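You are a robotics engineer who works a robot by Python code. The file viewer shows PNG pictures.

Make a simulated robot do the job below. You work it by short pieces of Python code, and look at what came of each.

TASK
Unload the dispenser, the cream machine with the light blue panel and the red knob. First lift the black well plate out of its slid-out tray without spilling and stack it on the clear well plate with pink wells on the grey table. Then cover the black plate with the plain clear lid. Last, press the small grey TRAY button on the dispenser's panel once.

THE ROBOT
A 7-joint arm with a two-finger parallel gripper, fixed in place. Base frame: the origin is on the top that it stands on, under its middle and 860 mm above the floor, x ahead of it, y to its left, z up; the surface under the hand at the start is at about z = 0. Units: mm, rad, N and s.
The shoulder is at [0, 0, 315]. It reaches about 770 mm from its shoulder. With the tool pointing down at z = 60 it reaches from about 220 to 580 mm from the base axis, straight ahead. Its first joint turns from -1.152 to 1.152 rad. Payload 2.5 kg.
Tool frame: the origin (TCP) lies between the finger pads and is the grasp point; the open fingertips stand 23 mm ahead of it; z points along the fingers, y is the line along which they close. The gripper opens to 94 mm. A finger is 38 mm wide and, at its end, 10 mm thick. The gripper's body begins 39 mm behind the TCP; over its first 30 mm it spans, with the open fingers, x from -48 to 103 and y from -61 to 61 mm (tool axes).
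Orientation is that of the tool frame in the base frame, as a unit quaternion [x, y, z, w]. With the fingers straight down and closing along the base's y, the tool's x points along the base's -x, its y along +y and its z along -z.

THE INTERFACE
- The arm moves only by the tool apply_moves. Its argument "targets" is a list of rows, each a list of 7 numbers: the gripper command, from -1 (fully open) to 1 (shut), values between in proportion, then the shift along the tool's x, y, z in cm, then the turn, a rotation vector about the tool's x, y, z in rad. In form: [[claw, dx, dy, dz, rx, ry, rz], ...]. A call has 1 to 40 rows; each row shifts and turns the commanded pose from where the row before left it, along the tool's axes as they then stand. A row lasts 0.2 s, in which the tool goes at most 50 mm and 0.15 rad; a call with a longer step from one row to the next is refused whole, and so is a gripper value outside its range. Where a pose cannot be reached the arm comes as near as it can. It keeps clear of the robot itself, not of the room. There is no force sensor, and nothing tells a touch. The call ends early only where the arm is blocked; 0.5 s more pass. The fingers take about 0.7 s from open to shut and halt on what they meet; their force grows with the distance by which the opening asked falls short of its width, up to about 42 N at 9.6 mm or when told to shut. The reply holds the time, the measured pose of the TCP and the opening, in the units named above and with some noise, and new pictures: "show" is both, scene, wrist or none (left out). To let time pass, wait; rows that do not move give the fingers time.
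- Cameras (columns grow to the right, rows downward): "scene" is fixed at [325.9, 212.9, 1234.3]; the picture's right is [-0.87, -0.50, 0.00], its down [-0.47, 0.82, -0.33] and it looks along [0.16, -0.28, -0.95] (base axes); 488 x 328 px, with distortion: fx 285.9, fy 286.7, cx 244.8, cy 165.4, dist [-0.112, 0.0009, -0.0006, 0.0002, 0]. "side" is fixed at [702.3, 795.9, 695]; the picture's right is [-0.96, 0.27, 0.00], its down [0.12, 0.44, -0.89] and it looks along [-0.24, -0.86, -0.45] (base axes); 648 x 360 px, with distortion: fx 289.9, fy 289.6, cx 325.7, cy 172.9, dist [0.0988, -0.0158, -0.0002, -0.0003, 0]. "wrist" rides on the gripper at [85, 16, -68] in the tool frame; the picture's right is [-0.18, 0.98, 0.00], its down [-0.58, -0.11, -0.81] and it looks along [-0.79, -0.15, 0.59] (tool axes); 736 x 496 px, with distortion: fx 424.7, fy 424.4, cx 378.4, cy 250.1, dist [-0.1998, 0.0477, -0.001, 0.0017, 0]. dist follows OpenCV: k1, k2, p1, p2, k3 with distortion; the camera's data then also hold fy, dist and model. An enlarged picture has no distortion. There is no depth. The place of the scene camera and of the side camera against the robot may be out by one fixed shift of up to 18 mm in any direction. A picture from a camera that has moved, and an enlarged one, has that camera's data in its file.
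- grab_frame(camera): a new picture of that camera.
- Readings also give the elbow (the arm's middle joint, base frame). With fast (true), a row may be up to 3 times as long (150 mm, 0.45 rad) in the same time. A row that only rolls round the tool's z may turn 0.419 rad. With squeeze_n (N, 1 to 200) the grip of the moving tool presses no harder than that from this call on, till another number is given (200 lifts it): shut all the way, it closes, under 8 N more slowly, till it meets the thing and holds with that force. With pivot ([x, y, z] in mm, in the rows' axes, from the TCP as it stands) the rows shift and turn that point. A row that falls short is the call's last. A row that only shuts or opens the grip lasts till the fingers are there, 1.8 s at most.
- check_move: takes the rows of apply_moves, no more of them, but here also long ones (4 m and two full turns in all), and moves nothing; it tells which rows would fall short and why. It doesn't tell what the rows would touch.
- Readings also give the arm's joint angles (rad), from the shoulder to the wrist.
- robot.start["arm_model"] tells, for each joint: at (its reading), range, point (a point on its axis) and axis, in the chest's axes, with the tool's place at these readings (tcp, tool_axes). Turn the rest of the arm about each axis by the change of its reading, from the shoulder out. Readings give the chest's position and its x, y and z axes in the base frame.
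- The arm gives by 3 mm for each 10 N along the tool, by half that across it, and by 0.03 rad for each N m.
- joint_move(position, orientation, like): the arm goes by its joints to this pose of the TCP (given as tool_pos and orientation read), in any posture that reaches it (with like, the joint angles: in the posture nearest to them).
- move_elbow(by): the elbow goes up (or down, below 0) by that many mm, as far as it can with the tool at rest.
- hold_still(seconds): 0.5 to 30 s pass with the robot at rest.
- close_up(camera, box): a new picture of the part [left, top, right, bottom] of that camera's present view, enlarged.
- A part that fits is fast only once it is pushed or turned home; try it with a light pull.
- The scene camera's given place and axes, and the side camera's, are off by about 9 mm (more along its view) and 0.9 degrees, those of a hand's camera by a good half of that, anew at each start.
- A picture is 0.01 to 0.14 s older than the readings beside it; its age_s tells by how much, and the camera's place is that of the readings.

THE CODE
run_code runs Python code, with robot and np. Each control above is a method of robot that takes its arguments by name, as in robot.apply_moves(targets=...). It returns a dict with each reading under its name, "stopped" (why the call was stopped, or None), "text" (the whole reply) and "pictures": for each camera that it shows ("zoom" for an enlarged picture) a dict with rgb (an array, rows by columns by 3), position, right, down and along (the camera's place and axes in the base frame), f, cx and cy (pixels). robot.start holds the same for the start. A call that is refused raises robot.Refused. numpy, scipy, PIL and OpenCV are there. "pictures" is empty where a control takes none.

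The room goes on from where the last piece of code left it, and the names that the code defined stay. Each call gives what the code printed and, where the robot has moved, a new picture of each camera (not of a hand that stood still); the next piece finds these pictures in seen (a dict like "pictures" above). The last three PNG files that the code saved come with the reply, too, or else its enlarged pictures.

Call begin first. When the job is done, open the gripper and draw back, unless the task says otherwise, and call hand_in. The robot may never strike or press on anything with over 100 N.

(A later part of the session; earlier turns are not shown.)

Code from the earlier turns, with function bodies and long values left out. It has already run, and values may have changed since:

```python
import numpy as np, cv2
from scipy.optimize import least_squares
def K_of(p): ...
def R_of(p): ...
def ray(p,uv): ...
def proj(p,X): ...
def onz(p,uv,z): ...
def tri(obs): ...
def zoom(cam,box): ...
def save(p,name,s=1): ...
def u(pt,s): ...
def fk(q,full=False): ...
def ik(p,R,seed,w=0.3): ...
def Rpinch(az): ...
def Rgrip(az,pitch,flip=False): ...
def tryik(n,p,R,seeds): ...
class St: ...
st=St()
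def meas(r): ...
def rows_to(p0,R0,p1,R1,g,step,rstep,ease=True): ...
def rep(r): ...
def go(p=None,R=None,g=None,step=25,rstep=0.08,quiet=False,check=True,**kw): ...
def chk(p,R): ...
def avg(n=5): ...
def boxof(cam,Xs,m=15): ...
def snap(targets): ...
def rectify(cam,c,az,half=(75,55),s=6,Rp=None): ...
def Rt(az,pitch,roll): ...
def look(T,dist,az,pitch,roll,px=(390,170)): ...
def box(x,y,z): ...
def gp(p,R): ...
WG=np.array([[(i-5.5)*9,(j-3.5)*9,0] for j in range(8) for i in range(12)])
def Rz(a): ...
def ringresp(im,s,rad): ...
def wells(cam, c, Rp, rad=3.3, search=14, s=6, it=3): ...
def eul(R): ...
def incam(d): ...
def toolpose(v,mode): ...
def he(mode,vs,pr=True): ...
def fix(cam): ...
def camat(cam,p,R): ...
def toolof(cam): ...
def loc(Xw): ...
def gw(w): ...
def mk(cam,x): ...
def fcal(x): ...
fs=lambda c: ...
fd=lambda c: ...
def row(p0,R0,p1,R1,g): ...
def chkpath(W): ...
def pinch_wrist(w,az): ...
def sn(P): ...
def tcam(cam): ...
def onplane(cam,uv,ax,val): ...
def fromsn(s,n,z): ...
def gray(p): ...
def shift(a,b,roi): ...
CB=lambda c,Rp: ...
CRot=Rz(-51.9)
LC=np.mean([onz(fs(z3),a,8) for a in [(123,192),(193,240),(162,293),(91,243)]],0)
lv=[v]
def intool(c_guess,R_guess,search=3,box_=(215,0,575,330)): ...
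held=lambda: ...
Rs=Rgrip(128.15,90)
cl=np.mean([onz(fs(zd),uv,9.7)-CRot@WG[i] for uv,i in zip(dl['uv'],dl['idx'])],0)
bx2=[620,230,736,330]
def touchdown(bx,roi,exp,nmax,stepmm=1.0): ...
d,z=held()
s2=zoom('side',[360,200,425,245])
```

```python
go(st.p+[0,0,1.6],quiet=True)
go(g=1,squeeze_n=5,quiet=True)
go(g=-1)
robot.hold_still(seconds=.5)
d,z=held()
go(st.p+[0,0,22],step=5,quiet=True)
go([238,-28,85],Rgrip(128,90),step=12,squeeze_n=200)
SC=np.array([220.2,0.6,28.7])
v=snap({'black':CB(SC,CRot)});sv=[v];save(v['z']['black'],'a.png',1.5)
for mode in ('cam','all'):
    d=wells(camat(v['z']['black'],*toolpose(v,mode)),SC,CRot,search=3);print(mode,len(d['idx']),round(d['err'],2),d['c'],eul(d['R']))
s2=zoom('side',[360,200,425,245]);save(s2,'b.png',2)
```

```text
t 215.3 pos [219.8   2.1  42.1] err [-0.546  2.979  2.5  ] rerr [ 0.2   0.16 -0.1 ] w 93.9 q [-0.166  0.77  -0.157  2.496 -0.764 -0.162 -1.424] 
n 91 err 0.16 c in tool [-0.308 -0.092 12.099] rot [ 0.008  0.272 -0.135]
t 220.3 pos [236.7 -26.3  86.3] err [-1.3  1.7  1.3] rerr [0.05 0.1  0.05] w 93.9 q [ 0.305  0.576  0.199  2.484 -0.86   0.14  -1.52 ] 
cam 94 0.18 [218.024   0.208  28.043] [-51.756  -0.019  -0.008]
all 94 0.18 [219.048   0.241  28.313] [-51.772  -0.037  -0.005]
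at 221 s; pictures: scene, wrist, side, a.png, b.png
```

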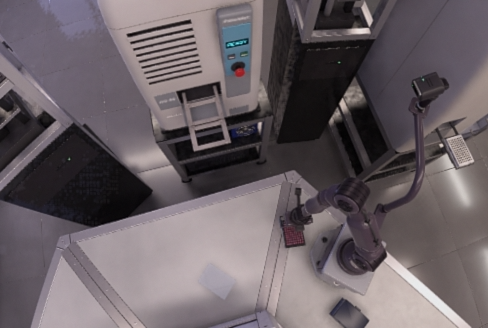

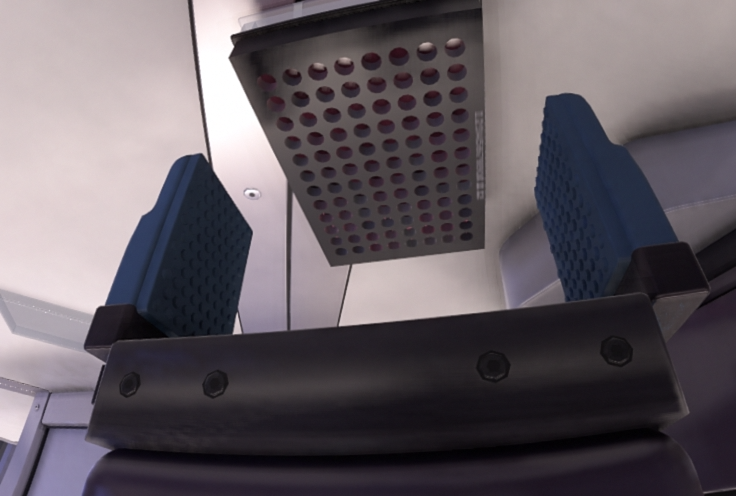

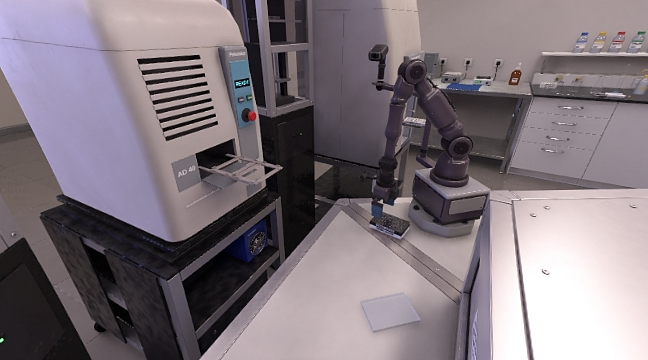

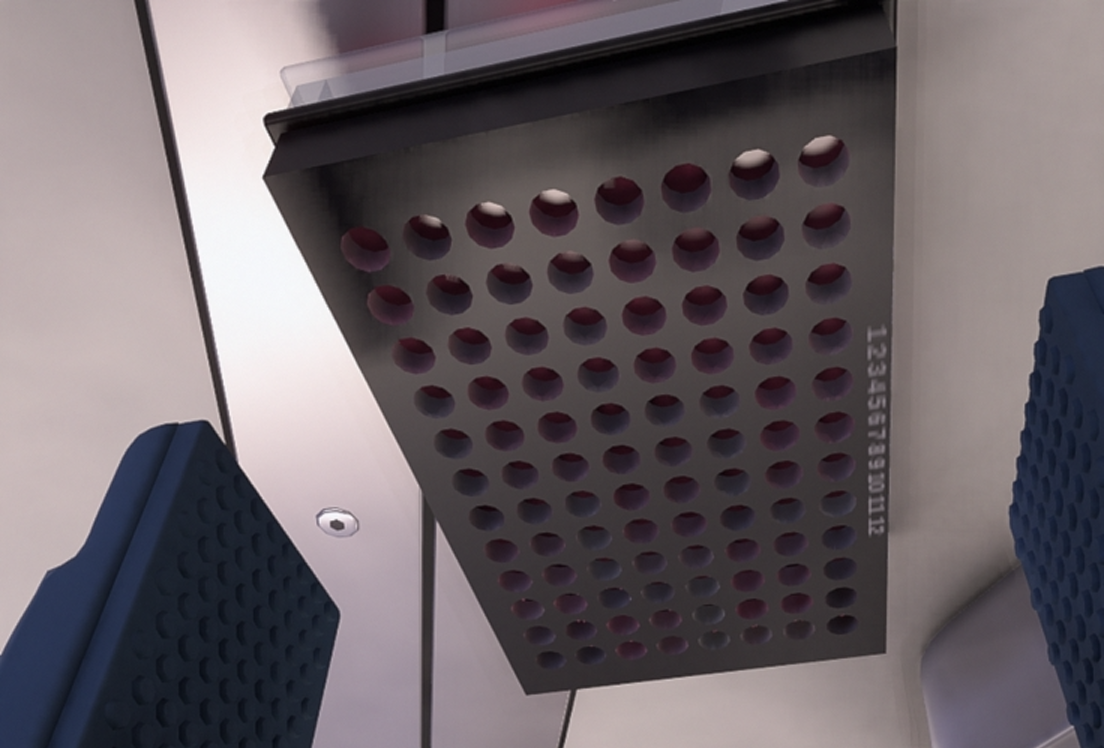

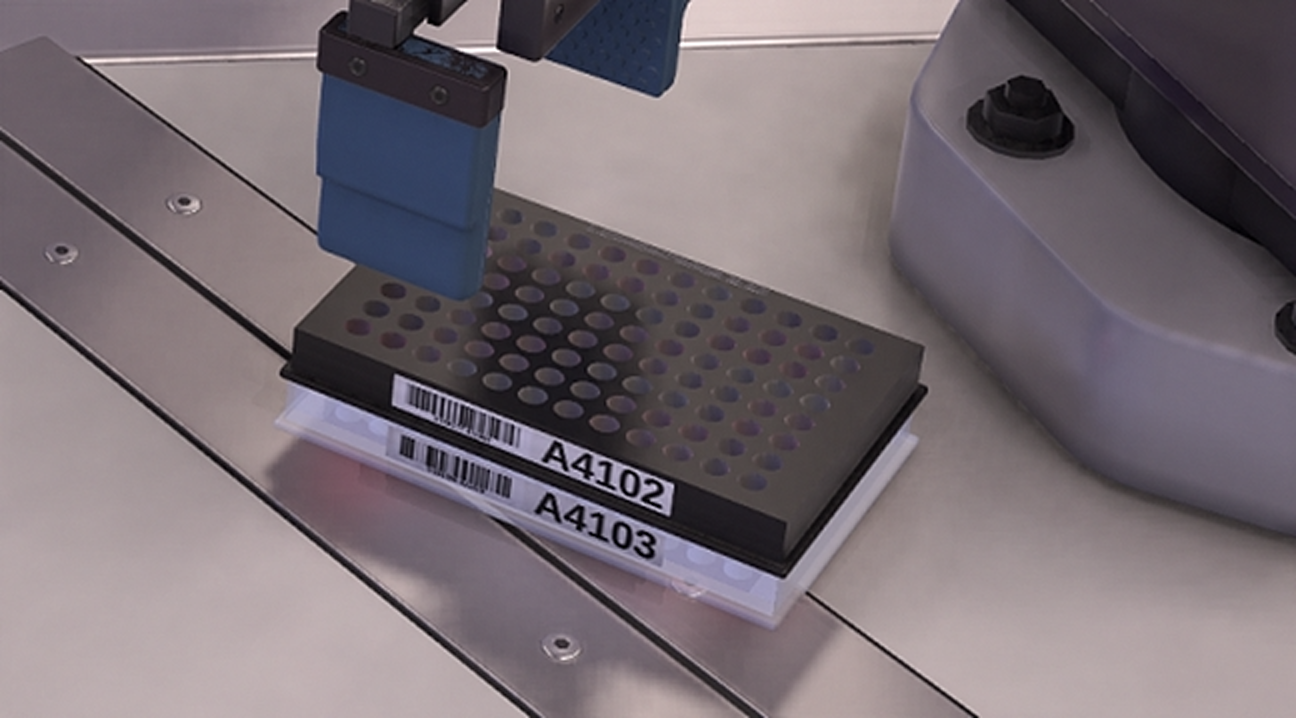

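```python
go([320,30,150],Rgrip(100,90),step=30,rstep=0.12,quiet=True)
s1=zoom('scene',[255,205,330,260]);s1_stack=s1
db_=wells(fs(s1),[215.5,3,28.7],Rz(-51.9),search=2,s=4);bl=np.median([onz(fs(s1),uv,28.7)-CRot@WG[i] for uv,i in zip(db_['uv'],db_['idx'])],0);print('black-clear',len(db_['idx']),bl-cl,eul(db_['R']))
go([330,200,150],Rgrip(40,90),step=30,rstep=0.12,quiet=True)
p,R=look(LC,225,-2,90,0);print(p,sn(p),np.max([sn(g)[1] for g in gp(p,R)]))
chkpath([(p,R),(LC+[0,0,50],R),(LC+[0,0,16],R)])
go(p,R);print(st.last['elbow'],sn(st.last['elbow']))
v=snap({'lid':CB(LC,Rz(-2))});lv.append(v);save(v['z']['lid'],'a.png',2)
save(rectify(fix(v['z']['lid']),[LC[0],LC[1],8],-2,s=8),'b.png')
```

```text
black-clear 84 [-0.361 -0.01  19.   ] [-52.011   1.211  -0.602]
[317.543 339.501 104.313] [ 120.168 -101.922] 15.007779494306048
every row is in reach
t 229.0 pos [318.5 340.2 105.3] err [0.957 0.699 0.987] rerr [ 0.11 -0.   -0.18] w 93.9 q [-0.808  0.878  0.014  1.55  -0.014  0.712  0.866] 
[170.9, 179.8, 487.4] [ -96.448 -111.156]
at 229 s; pictures: scene, wrist, side, a.png, b.png
```

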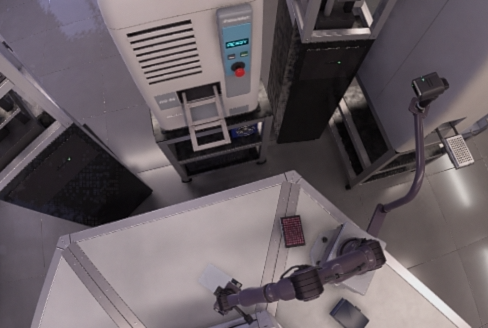

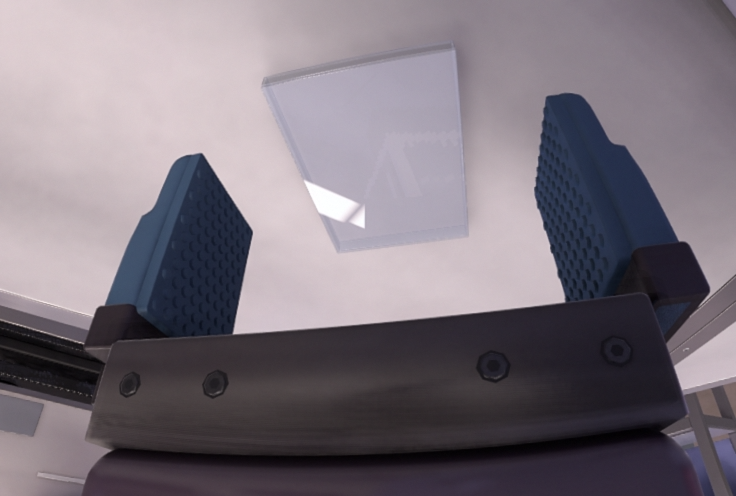

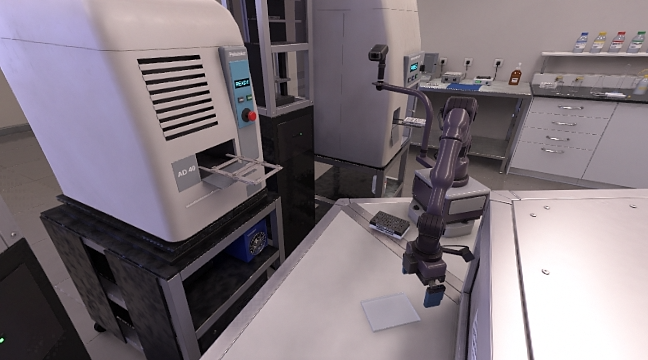

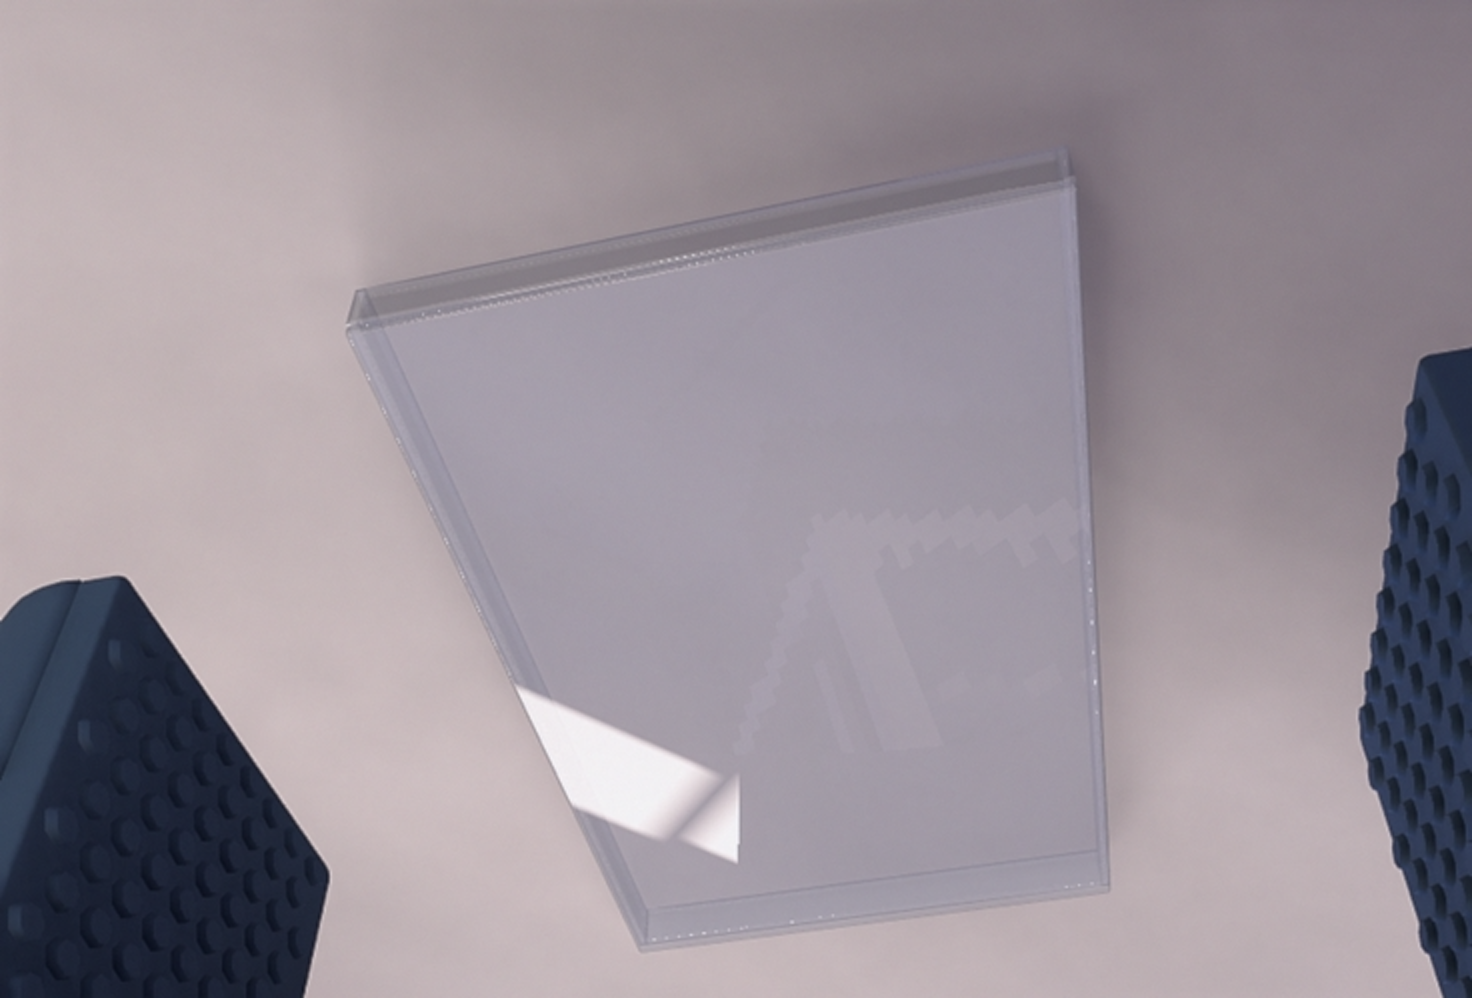

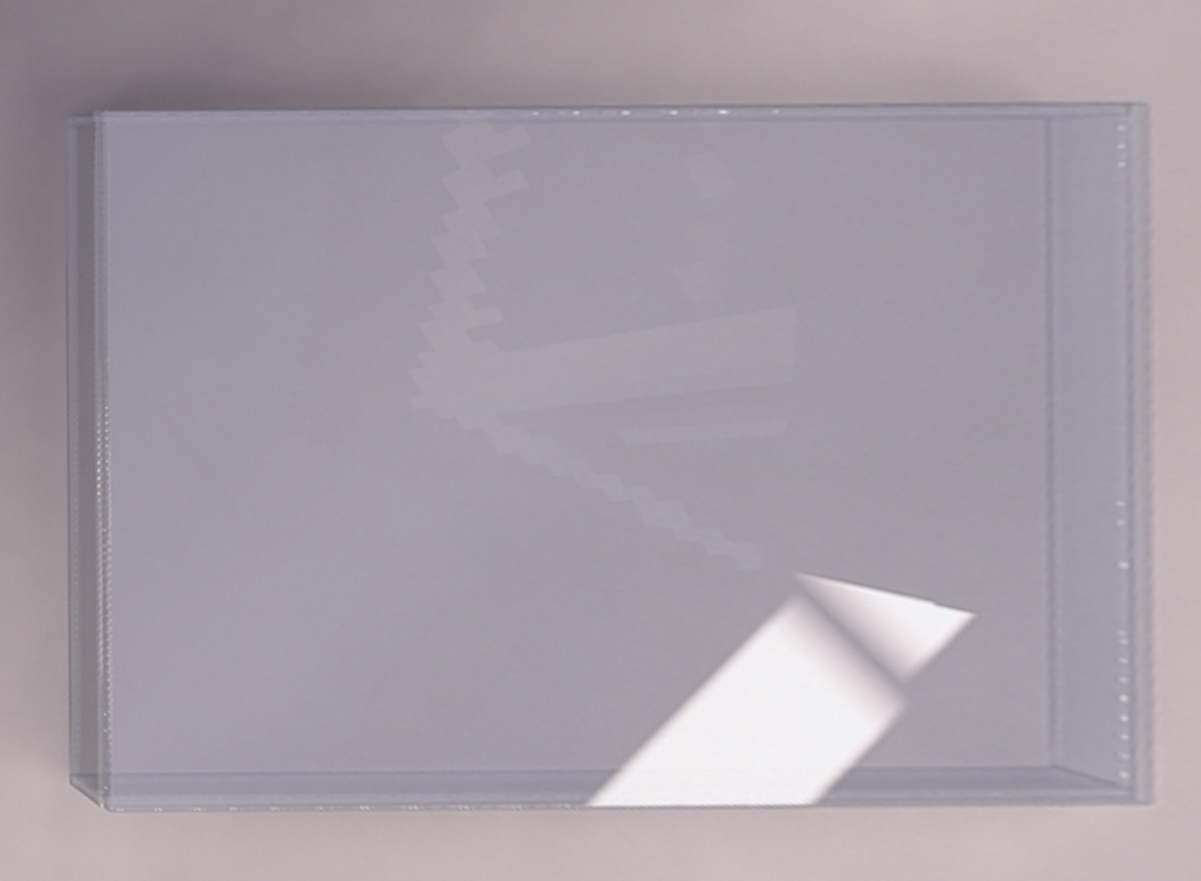

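```python
zz=zoom('side',[430,225,510,285]);save(zz,'a.png',1.5)
zz2=zoom('scene',[215,285,290,328]);save(zz2,'b.png',1.5)
def fitlid(obs,x0,fixdims=None):
    def f(x):
        L,W,H=x[3:6] if fixdims is None else fixdims
        out=[]
        for cam,loc_,uv in obs:
            P=np.array([x[0],x[1],x[6]])+Rz(x[2])@[loc_[0]*L/2,loc_[1]*W/2,loc_[2]*H];out.append(proj(cam,P)[0]-uv)
        return np.concatenate(out+[[x[6]*3]])
    s=least_squares(f,x0);return s.x,np.abs(s.fun).max()
c1=camat(lv[0]['z']['lid'],*toolpose(lv[0],'all'));c2=camat(lv[1]['z']['lid'],*toolpose(lv[1],'all'))
o2=[(c2,l,u(p,2)) for l,p in [((-1,-1,0),(357,290)),((-1,1,0),(1069,146)),((-1,-1,1),(345,331)),((-1,1,1),(1076,185)),((1,-1,1),(640,953)),((1,1,1),(1110,891))]]
o1=[(c1,l,u(p,1.5)) for l,p in [((-1,-1,0),(665,98)),((1,-1,0),(165,484)),((1,-1,1),(159,512)),((1,1,1),(437,702)),((-1,1,1),(908,454)),((-1,1,0),(902,428))]]
for o in (o1,o2,o1+o2): print(fitlid(o,[LC[0],LC[1],-2,128,86,8,0]))
go(st.p+[30,-8,0],step=10)
```

```text
(array([387.82 , 327.698,  -1.514, 129.29 ,  86.974,   8.326,  -0.   ]), np.float64(0.8600325284368182))
(array([386.893, 328.107,  -1.539, 129.053,  86.663,   8.804,   0.   ]), np.float64(0.6562020585572554))
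(array([387.876, 327.964,  -1.531, 129.867,  87.117,   8.306,  -0.445]), np.float64(1.765285990833263))
t 231.5 pos [348.  333.8 105.8] err [0.457 2.299 1.487] rerr [ 0.23 -0.   -0.06] w 93.9 q [-0.752  0.916  0.017  1.468 -0.016  0.757  0.81 ]
at 231 s; pictures: scene, wrist, side, a.png, b.png
```

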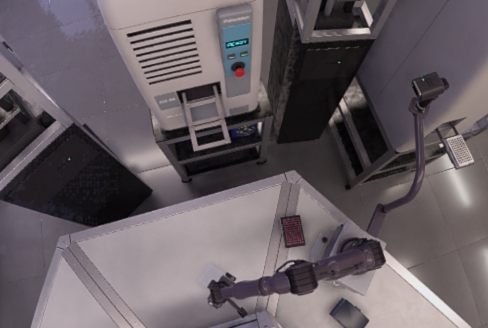

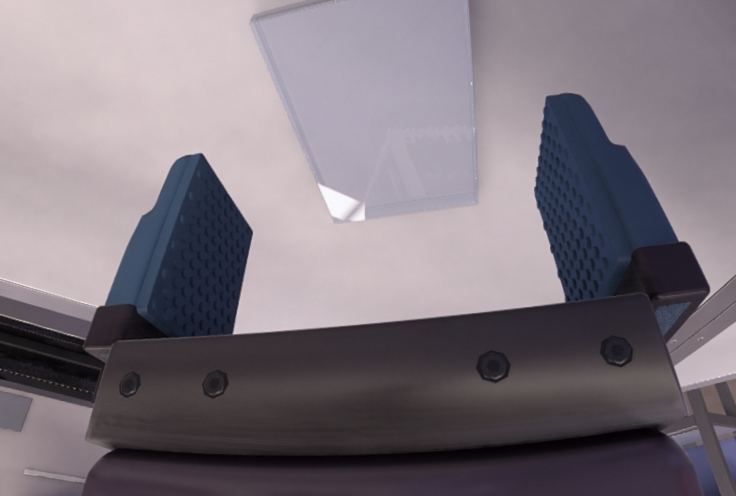

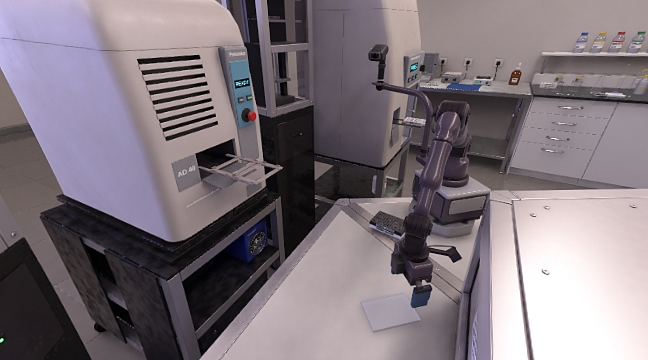

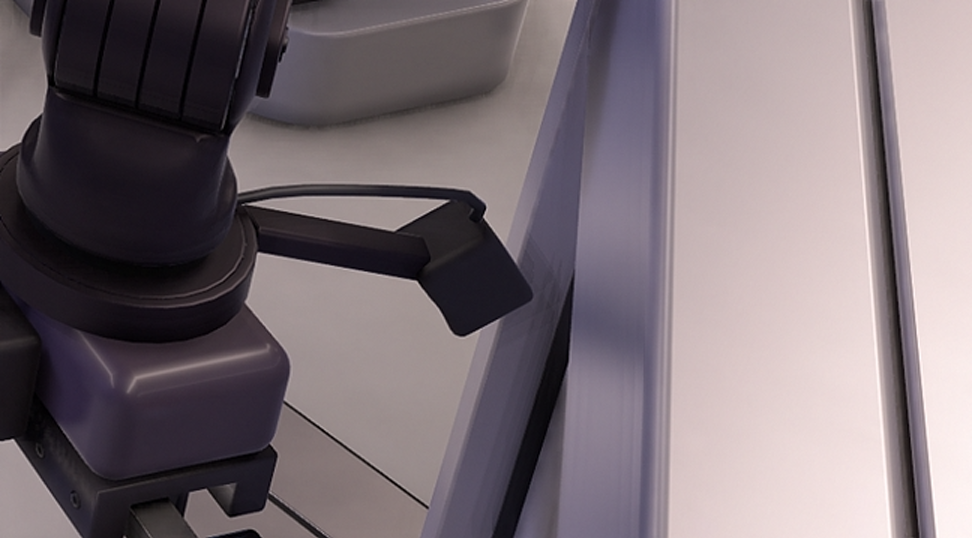

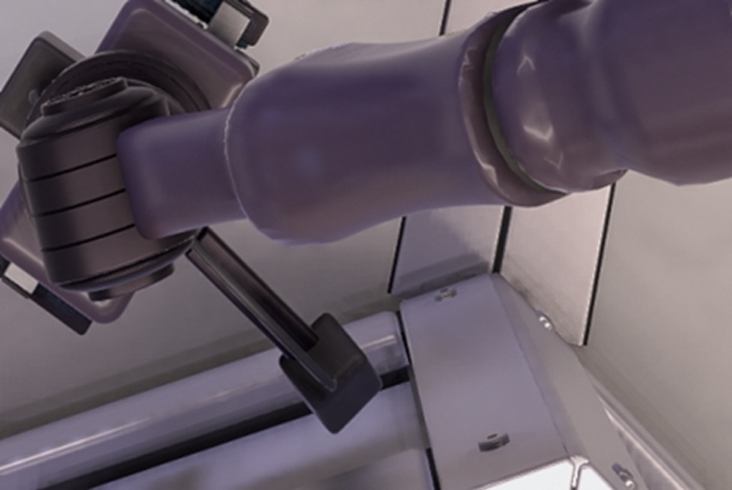

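```python
LC=np.array([387.4,327.9,8.5]);Rl=Rgrip(-1.53,90)
go([LC[0],LC[1],70],Rl,step=15,quiet=True);go([LC[0],LC[1],37],Rl,step=8)
robot.hold_still(seconds=.5)
FL=np.diag([1,-1,-1.])
def lidview(zt,name,mark=(64.6,43.4),cxy=(0,0)):
    w=zoom('wrist',[110,0,610,335]);T=tcam(w)
    im=rectify(T,[0,0,zt],0,s=8,Rp=FL).copy()
    for sx in(-1,1):
        for sy in (-1,1): cv2.drawMarker(im,(int(round((75+cxy[0]+sx*mark[0])*8)),int(round((55+cxy[1]+sy*mark[1])*8))),(0,255,0),cv2.MARKER_CROSS,24,1)
    save(im,name);return w,im
w,im=lidview(37-8.5,'a.png');save(w,'b.png',2);print(toolof(w)[0])
```

```text
t 235.5 pos [387.1 329.3  37.8] err [-0.3  1.4  0.8] rerr [0.12 0.11 0.04] w 93.9 q [-0.693  1.154  0.017  1.246 -0.021  0.742  0.742] 
[386.105 330.973  36.891]
at 236 s; pictures: scene, wrist, side, a.png, b.png
```

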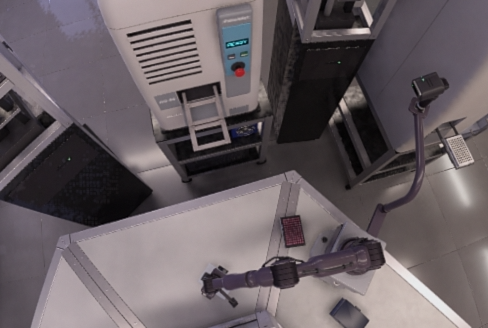

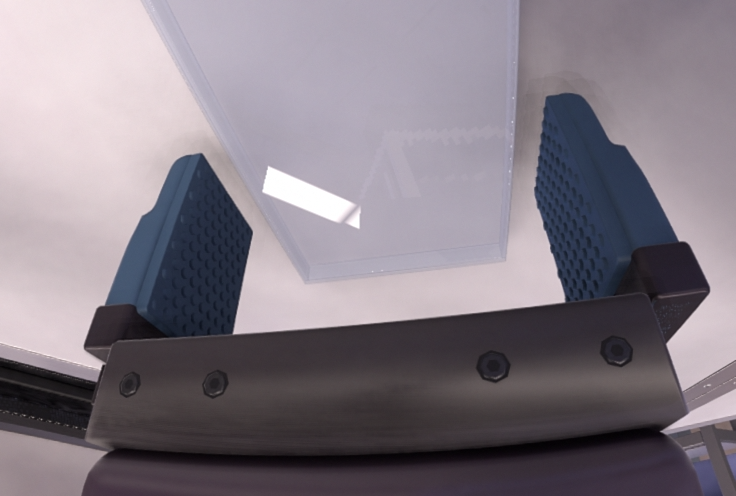

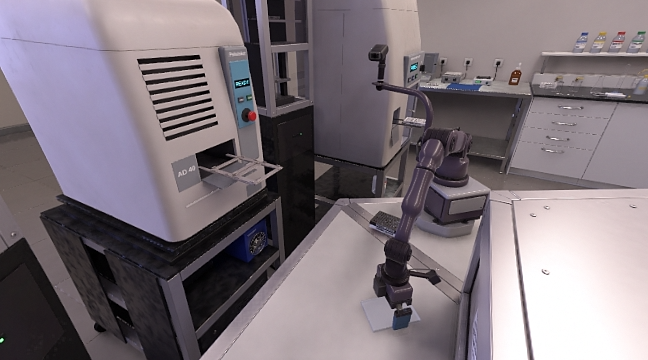

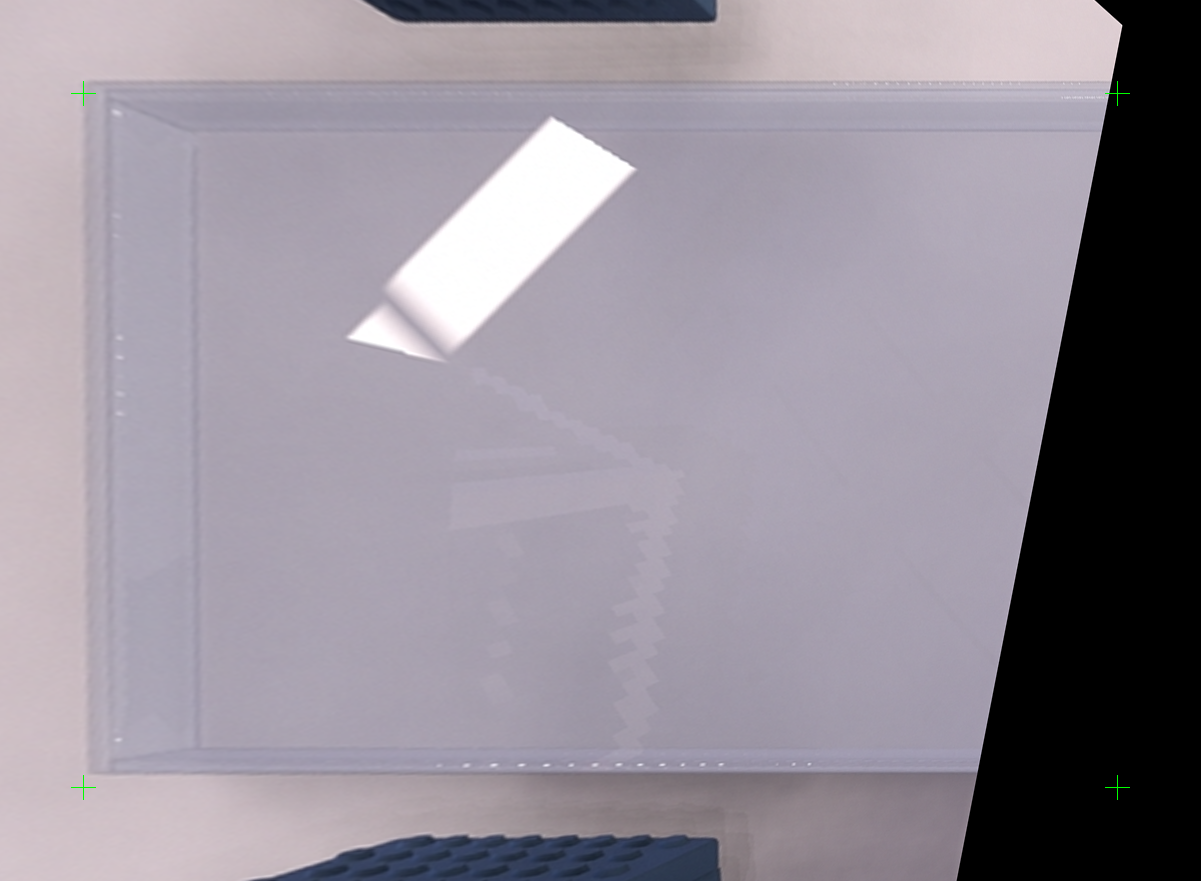

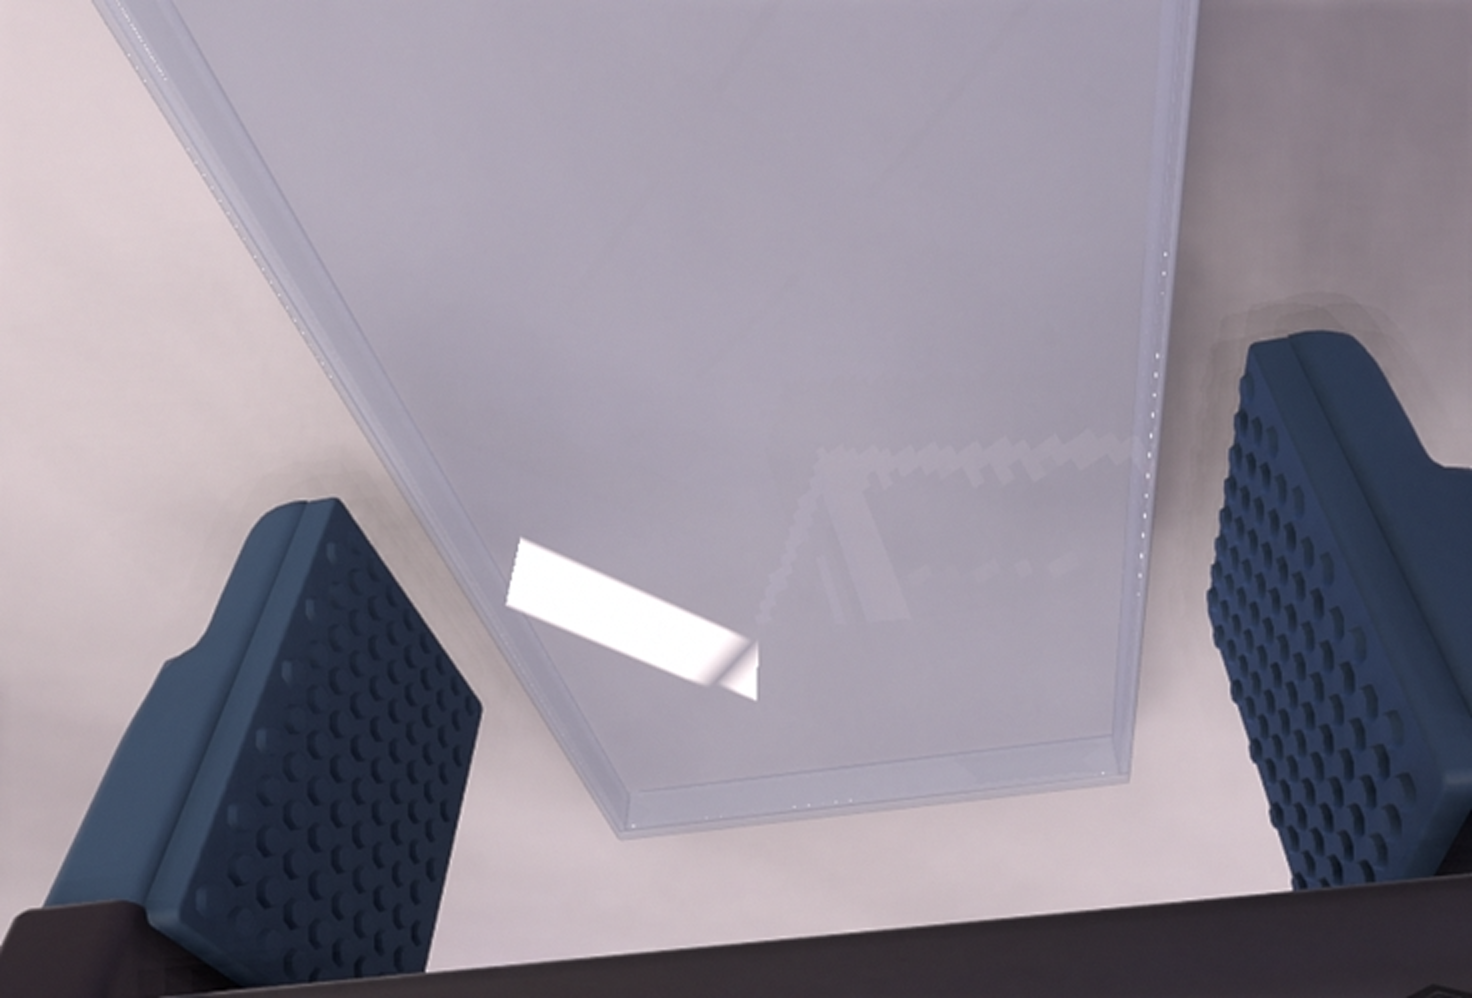

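```python
go(st.p+st.R@[0.3,-1.6,4],step=2,quiet=True)
go(st.p-[0,0,8.8],step=2.5)
robot.hold_still(seconds=.5)
w,im=lidview(16,'a.png')
save(zoom('side',[350,275,440,340]),'b.png',1.5)
```

```text
t 239.6 pos [386.8 328.   25.9] err [-0.257  1.691  1.7  ] rerr [0.23 0.11 0.04] w 93.9 q [-0.691  1.182  0.017  1.236 -0.021  0.723  0.74 ]
at 240 s; pictures: scene, wrist, side, a.png, b.png
```

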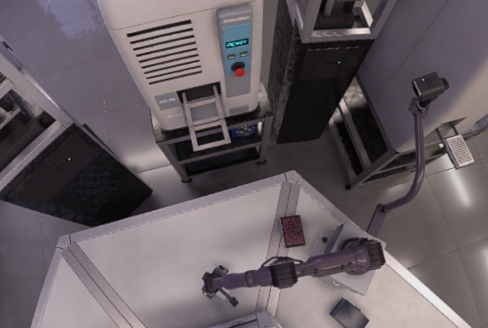

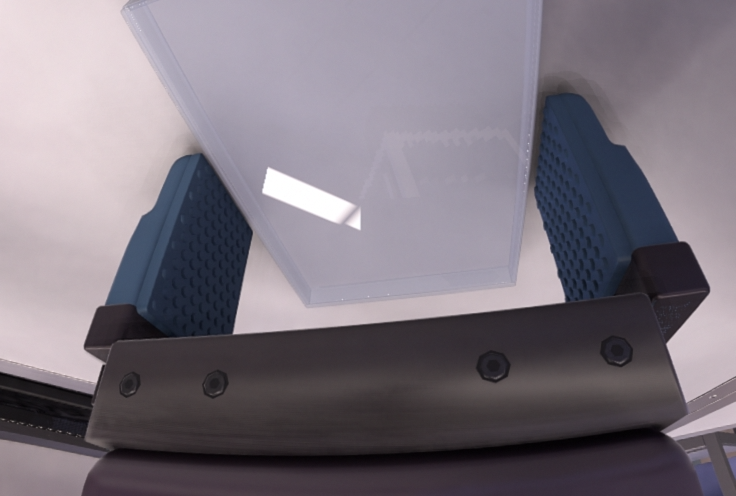

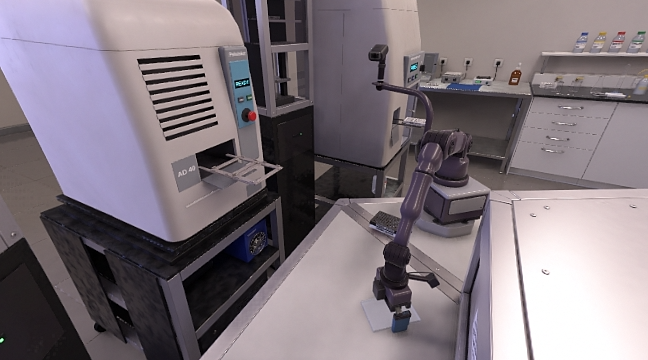

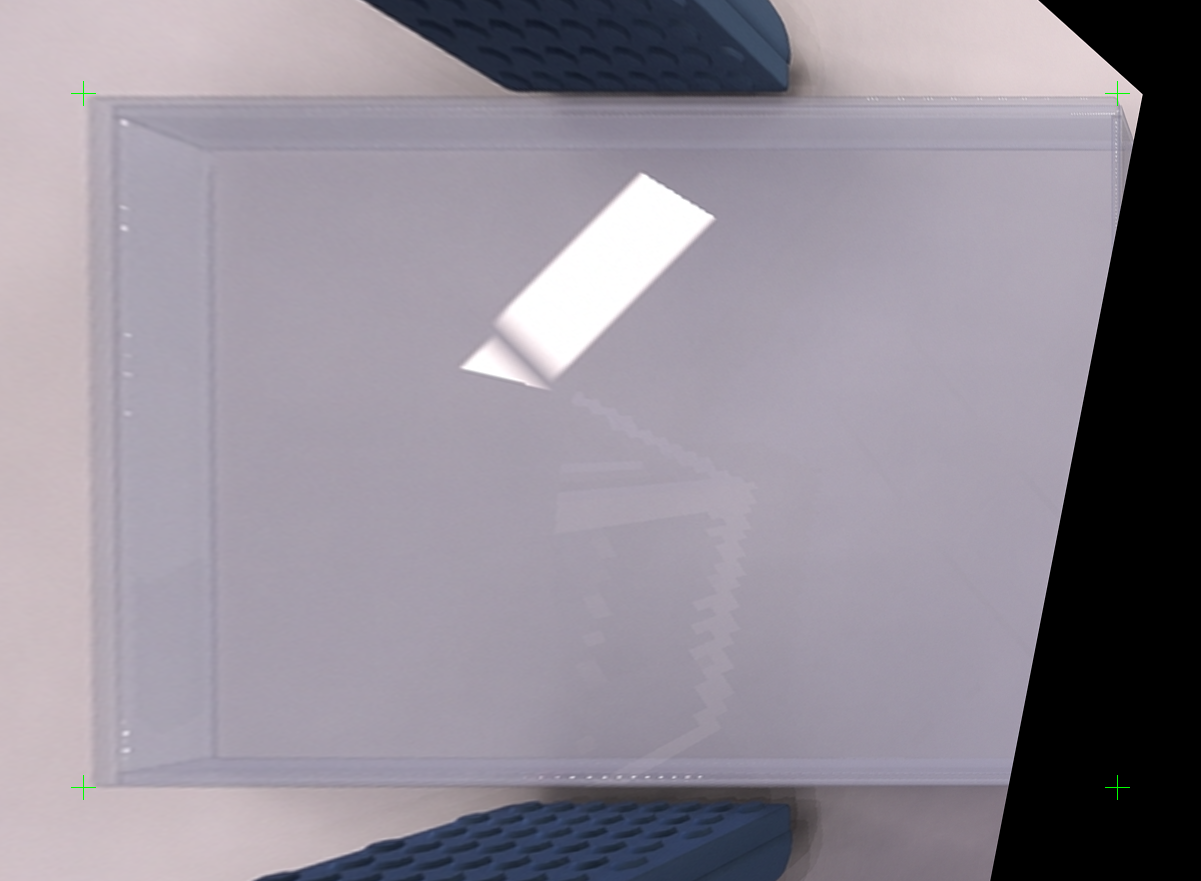

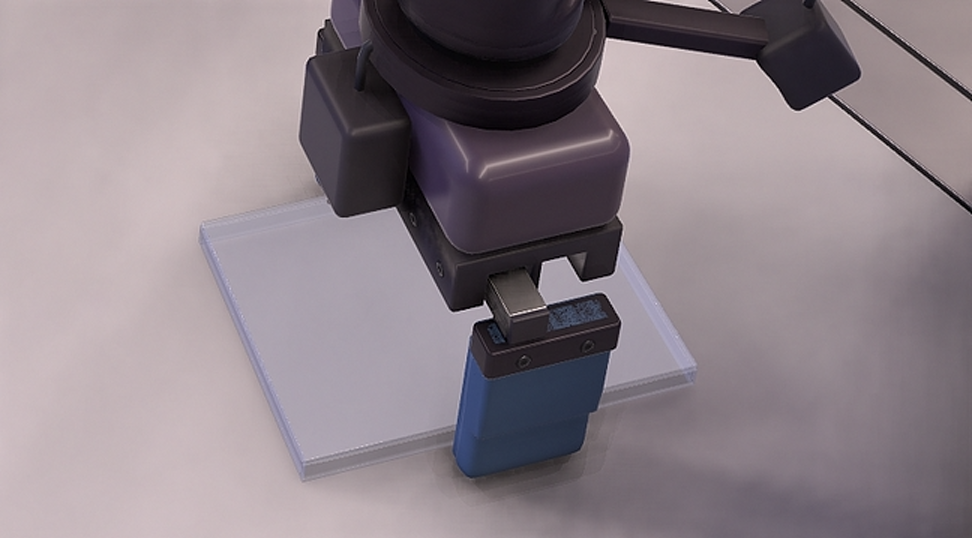

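```python
go(g=1,squeeze_n=6);rep(robot.hold_still(seconds=1.0))
go(g=1,squeeze_n=14);robot.hold_still(seconds=.5)
go(st.p+[0,0,15],step=4)
robot.hold_still(seconds=.5)
w,im=lidview(16.5,'a.png');save(w,'c.png',2);wl_held=w
save(zoom('side',[350,275,440,340]),'b.png',1.5)
```

```text
t 241.3 pos [386.7 327.9  25.9] err [-0.357  1.591  1.7  ] rerr [0.12 0.11 0.04] w 88.4 q [-0.691  1.182  0.017  1.236 -0.021  0.724  0.74 ] 
t 242.3 pos [386.7 327.9  25.9] err [-0.357  1.591  1.7  ] rerr [0.12 0.11 0.04] w 88.4 q [-0.691  1.182  0.017  1.236 -0.021  0.724  0.74 ] 
t 242.8 pos [386.7 327.9  25.9] err [-0.357  1.591  1.7  ] rerr [0.12 0.11 0.04] w 87.8 q [-0.691  1.182  0.017  1.236 -0.021  0.724  0.74 ] 
t 245.2 pos [387.7 328.3  40. ] err [0.643 1.991 0.8  ] rerr [0.23 0.11 0.04] w 87.8 q [-0.691  1.145  0.017  1.257 -0.019  0.74   0.74 ]
at 246 s; pictures: scene, wrist, side, a.png, c.png, b.png
```

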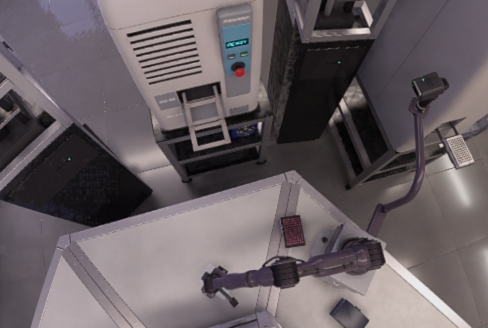

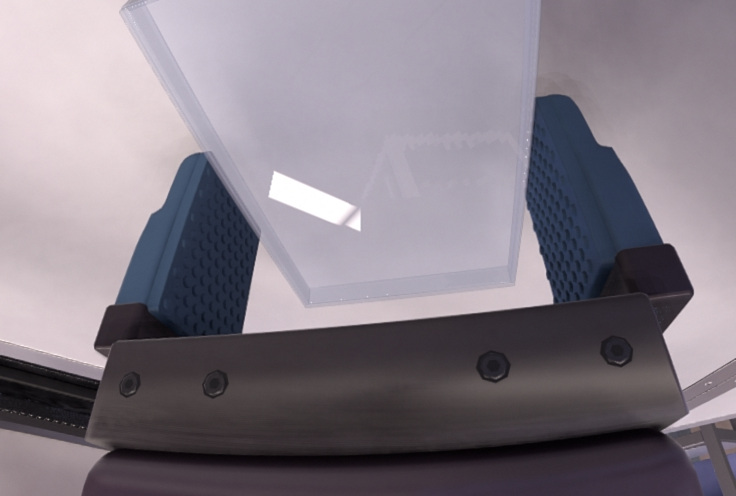

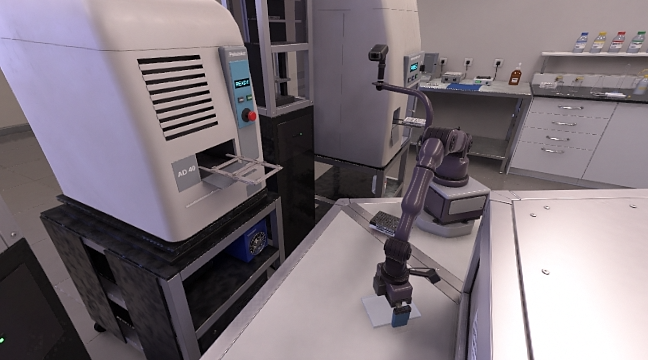

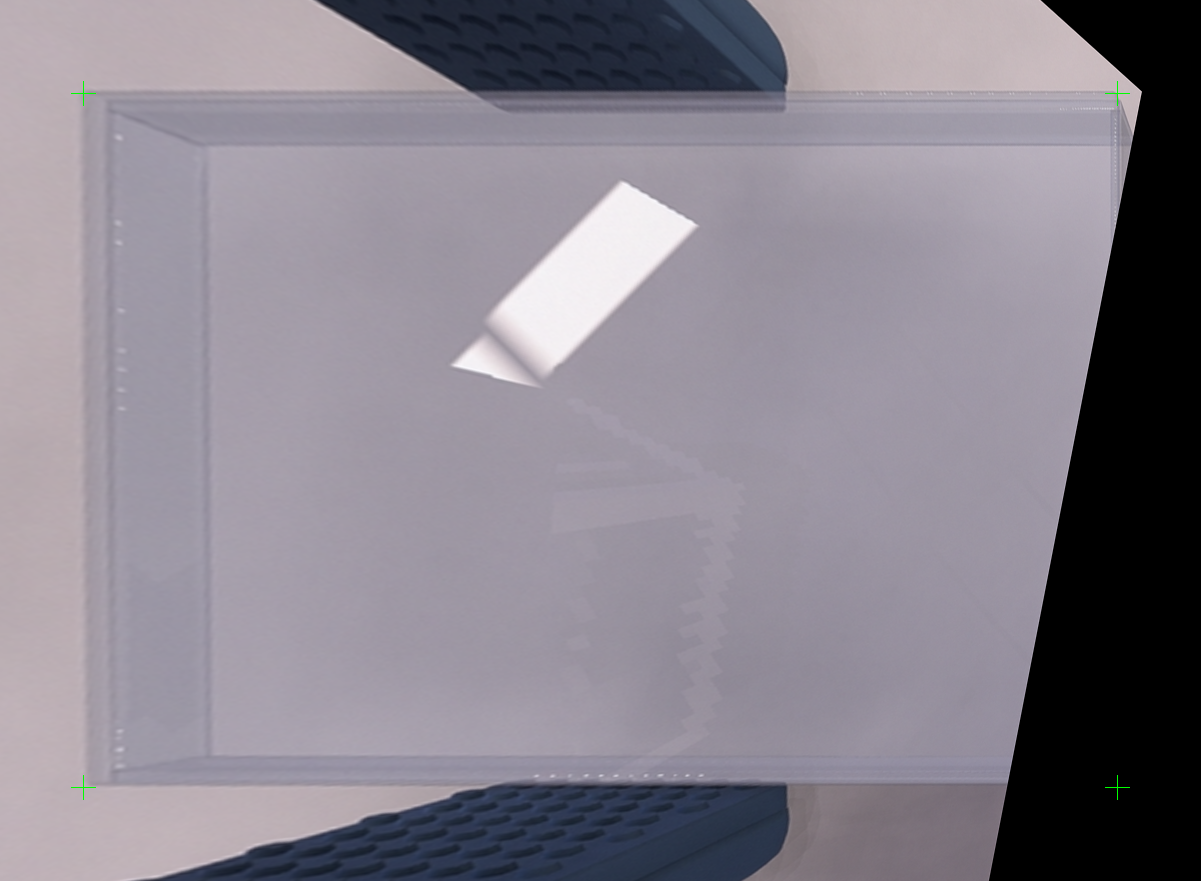

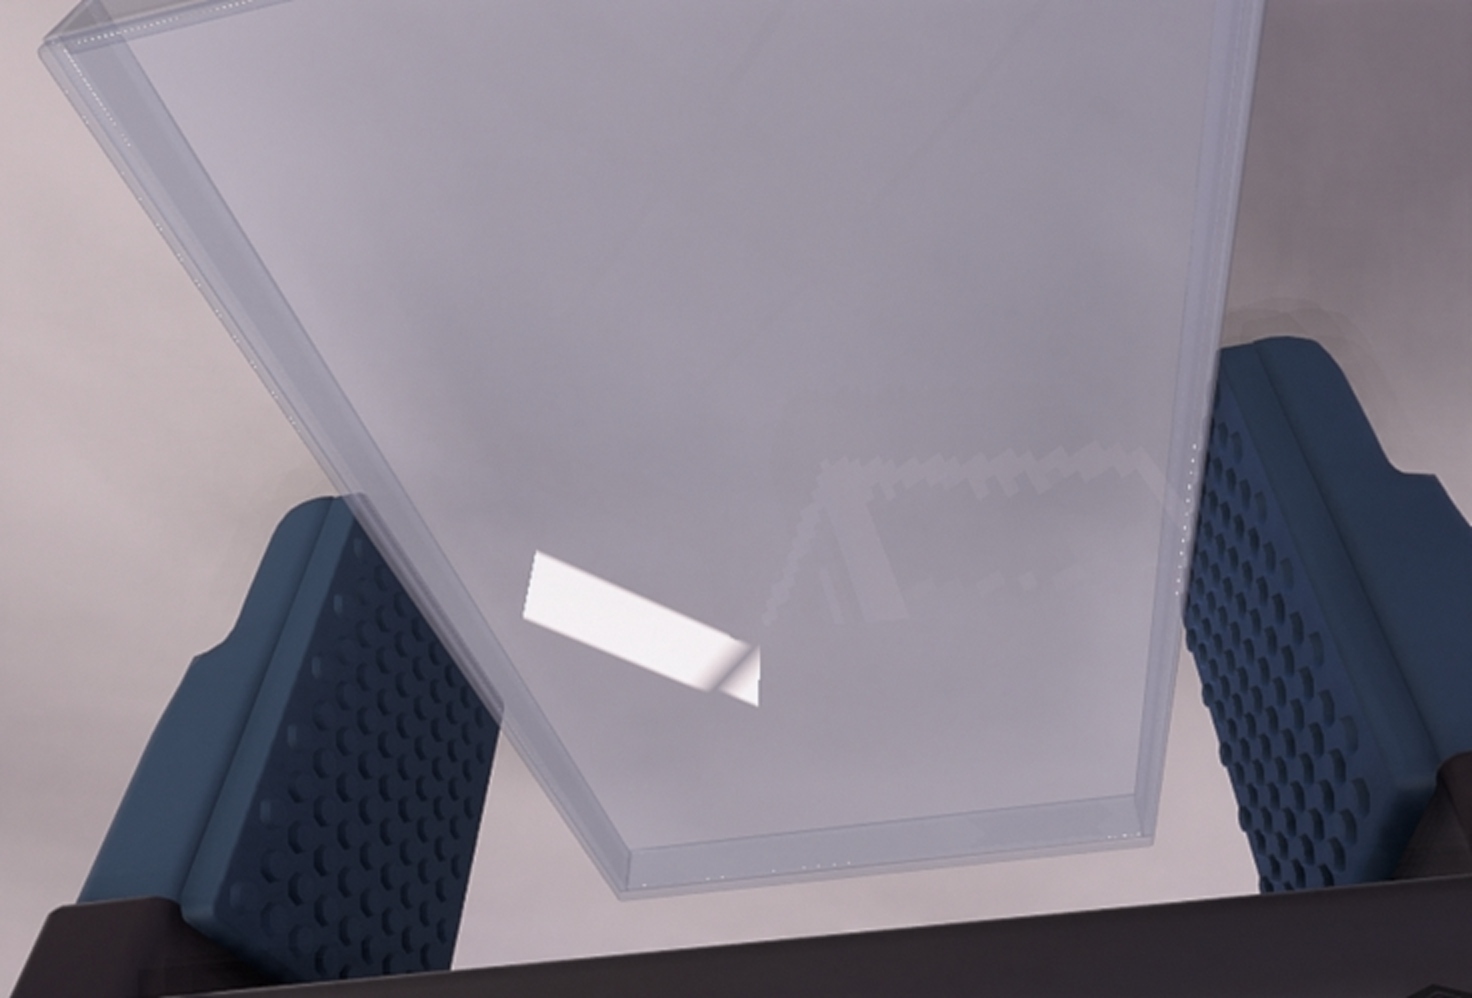

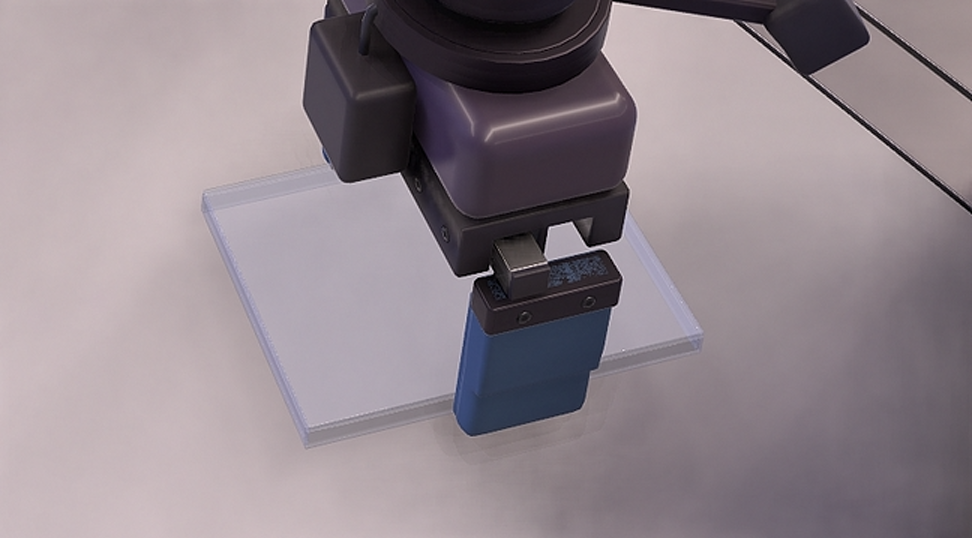

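```python
go(st.p+[0,0,50],step=15,quiet=True)
Wl=[([375,200,115],Rgrip(35,90)),([330,50,115],Rgrip(95,90)),([265,-20,98],Rs),([232,-8,72],Rs),([220.3,-0.9,59],Rs),([220.3,-0.9,46],Rs)]
chkpath(Wl)
for p,R in Wl[:3]: go(p,R,step=22,rstep=0.08,quiet=True)
go(*Wl[3],step=10,quiet=True);go(*Wl[4],step=4)
SC=np.array([219.7,0.3,28.7])
d,z=intool(SC,CRot,search=3)
w,im=lidview(16.5,'a.png');save(w,'c.png',1.5)
save(zoom('side',[360,200,425,245]),'b.png',2)
```

```text
every row is in reach
t 261.2 pos [220.    1.2  58.5] err [-0.3  2.1 -0.5] rerr [ 0.31  0.11 -0.36] w 87.8 q [-0.126  0.686 -0.119  2.52  -0.93  -0.098 -1.271] 
n 90 err 0.19 c in tool [-0.331  0.647 29.928] rot [-0.002  0.338 -0.35 ]
at 262 s; pictures: scene, wrist, side, a.png, c.png, b.png
```

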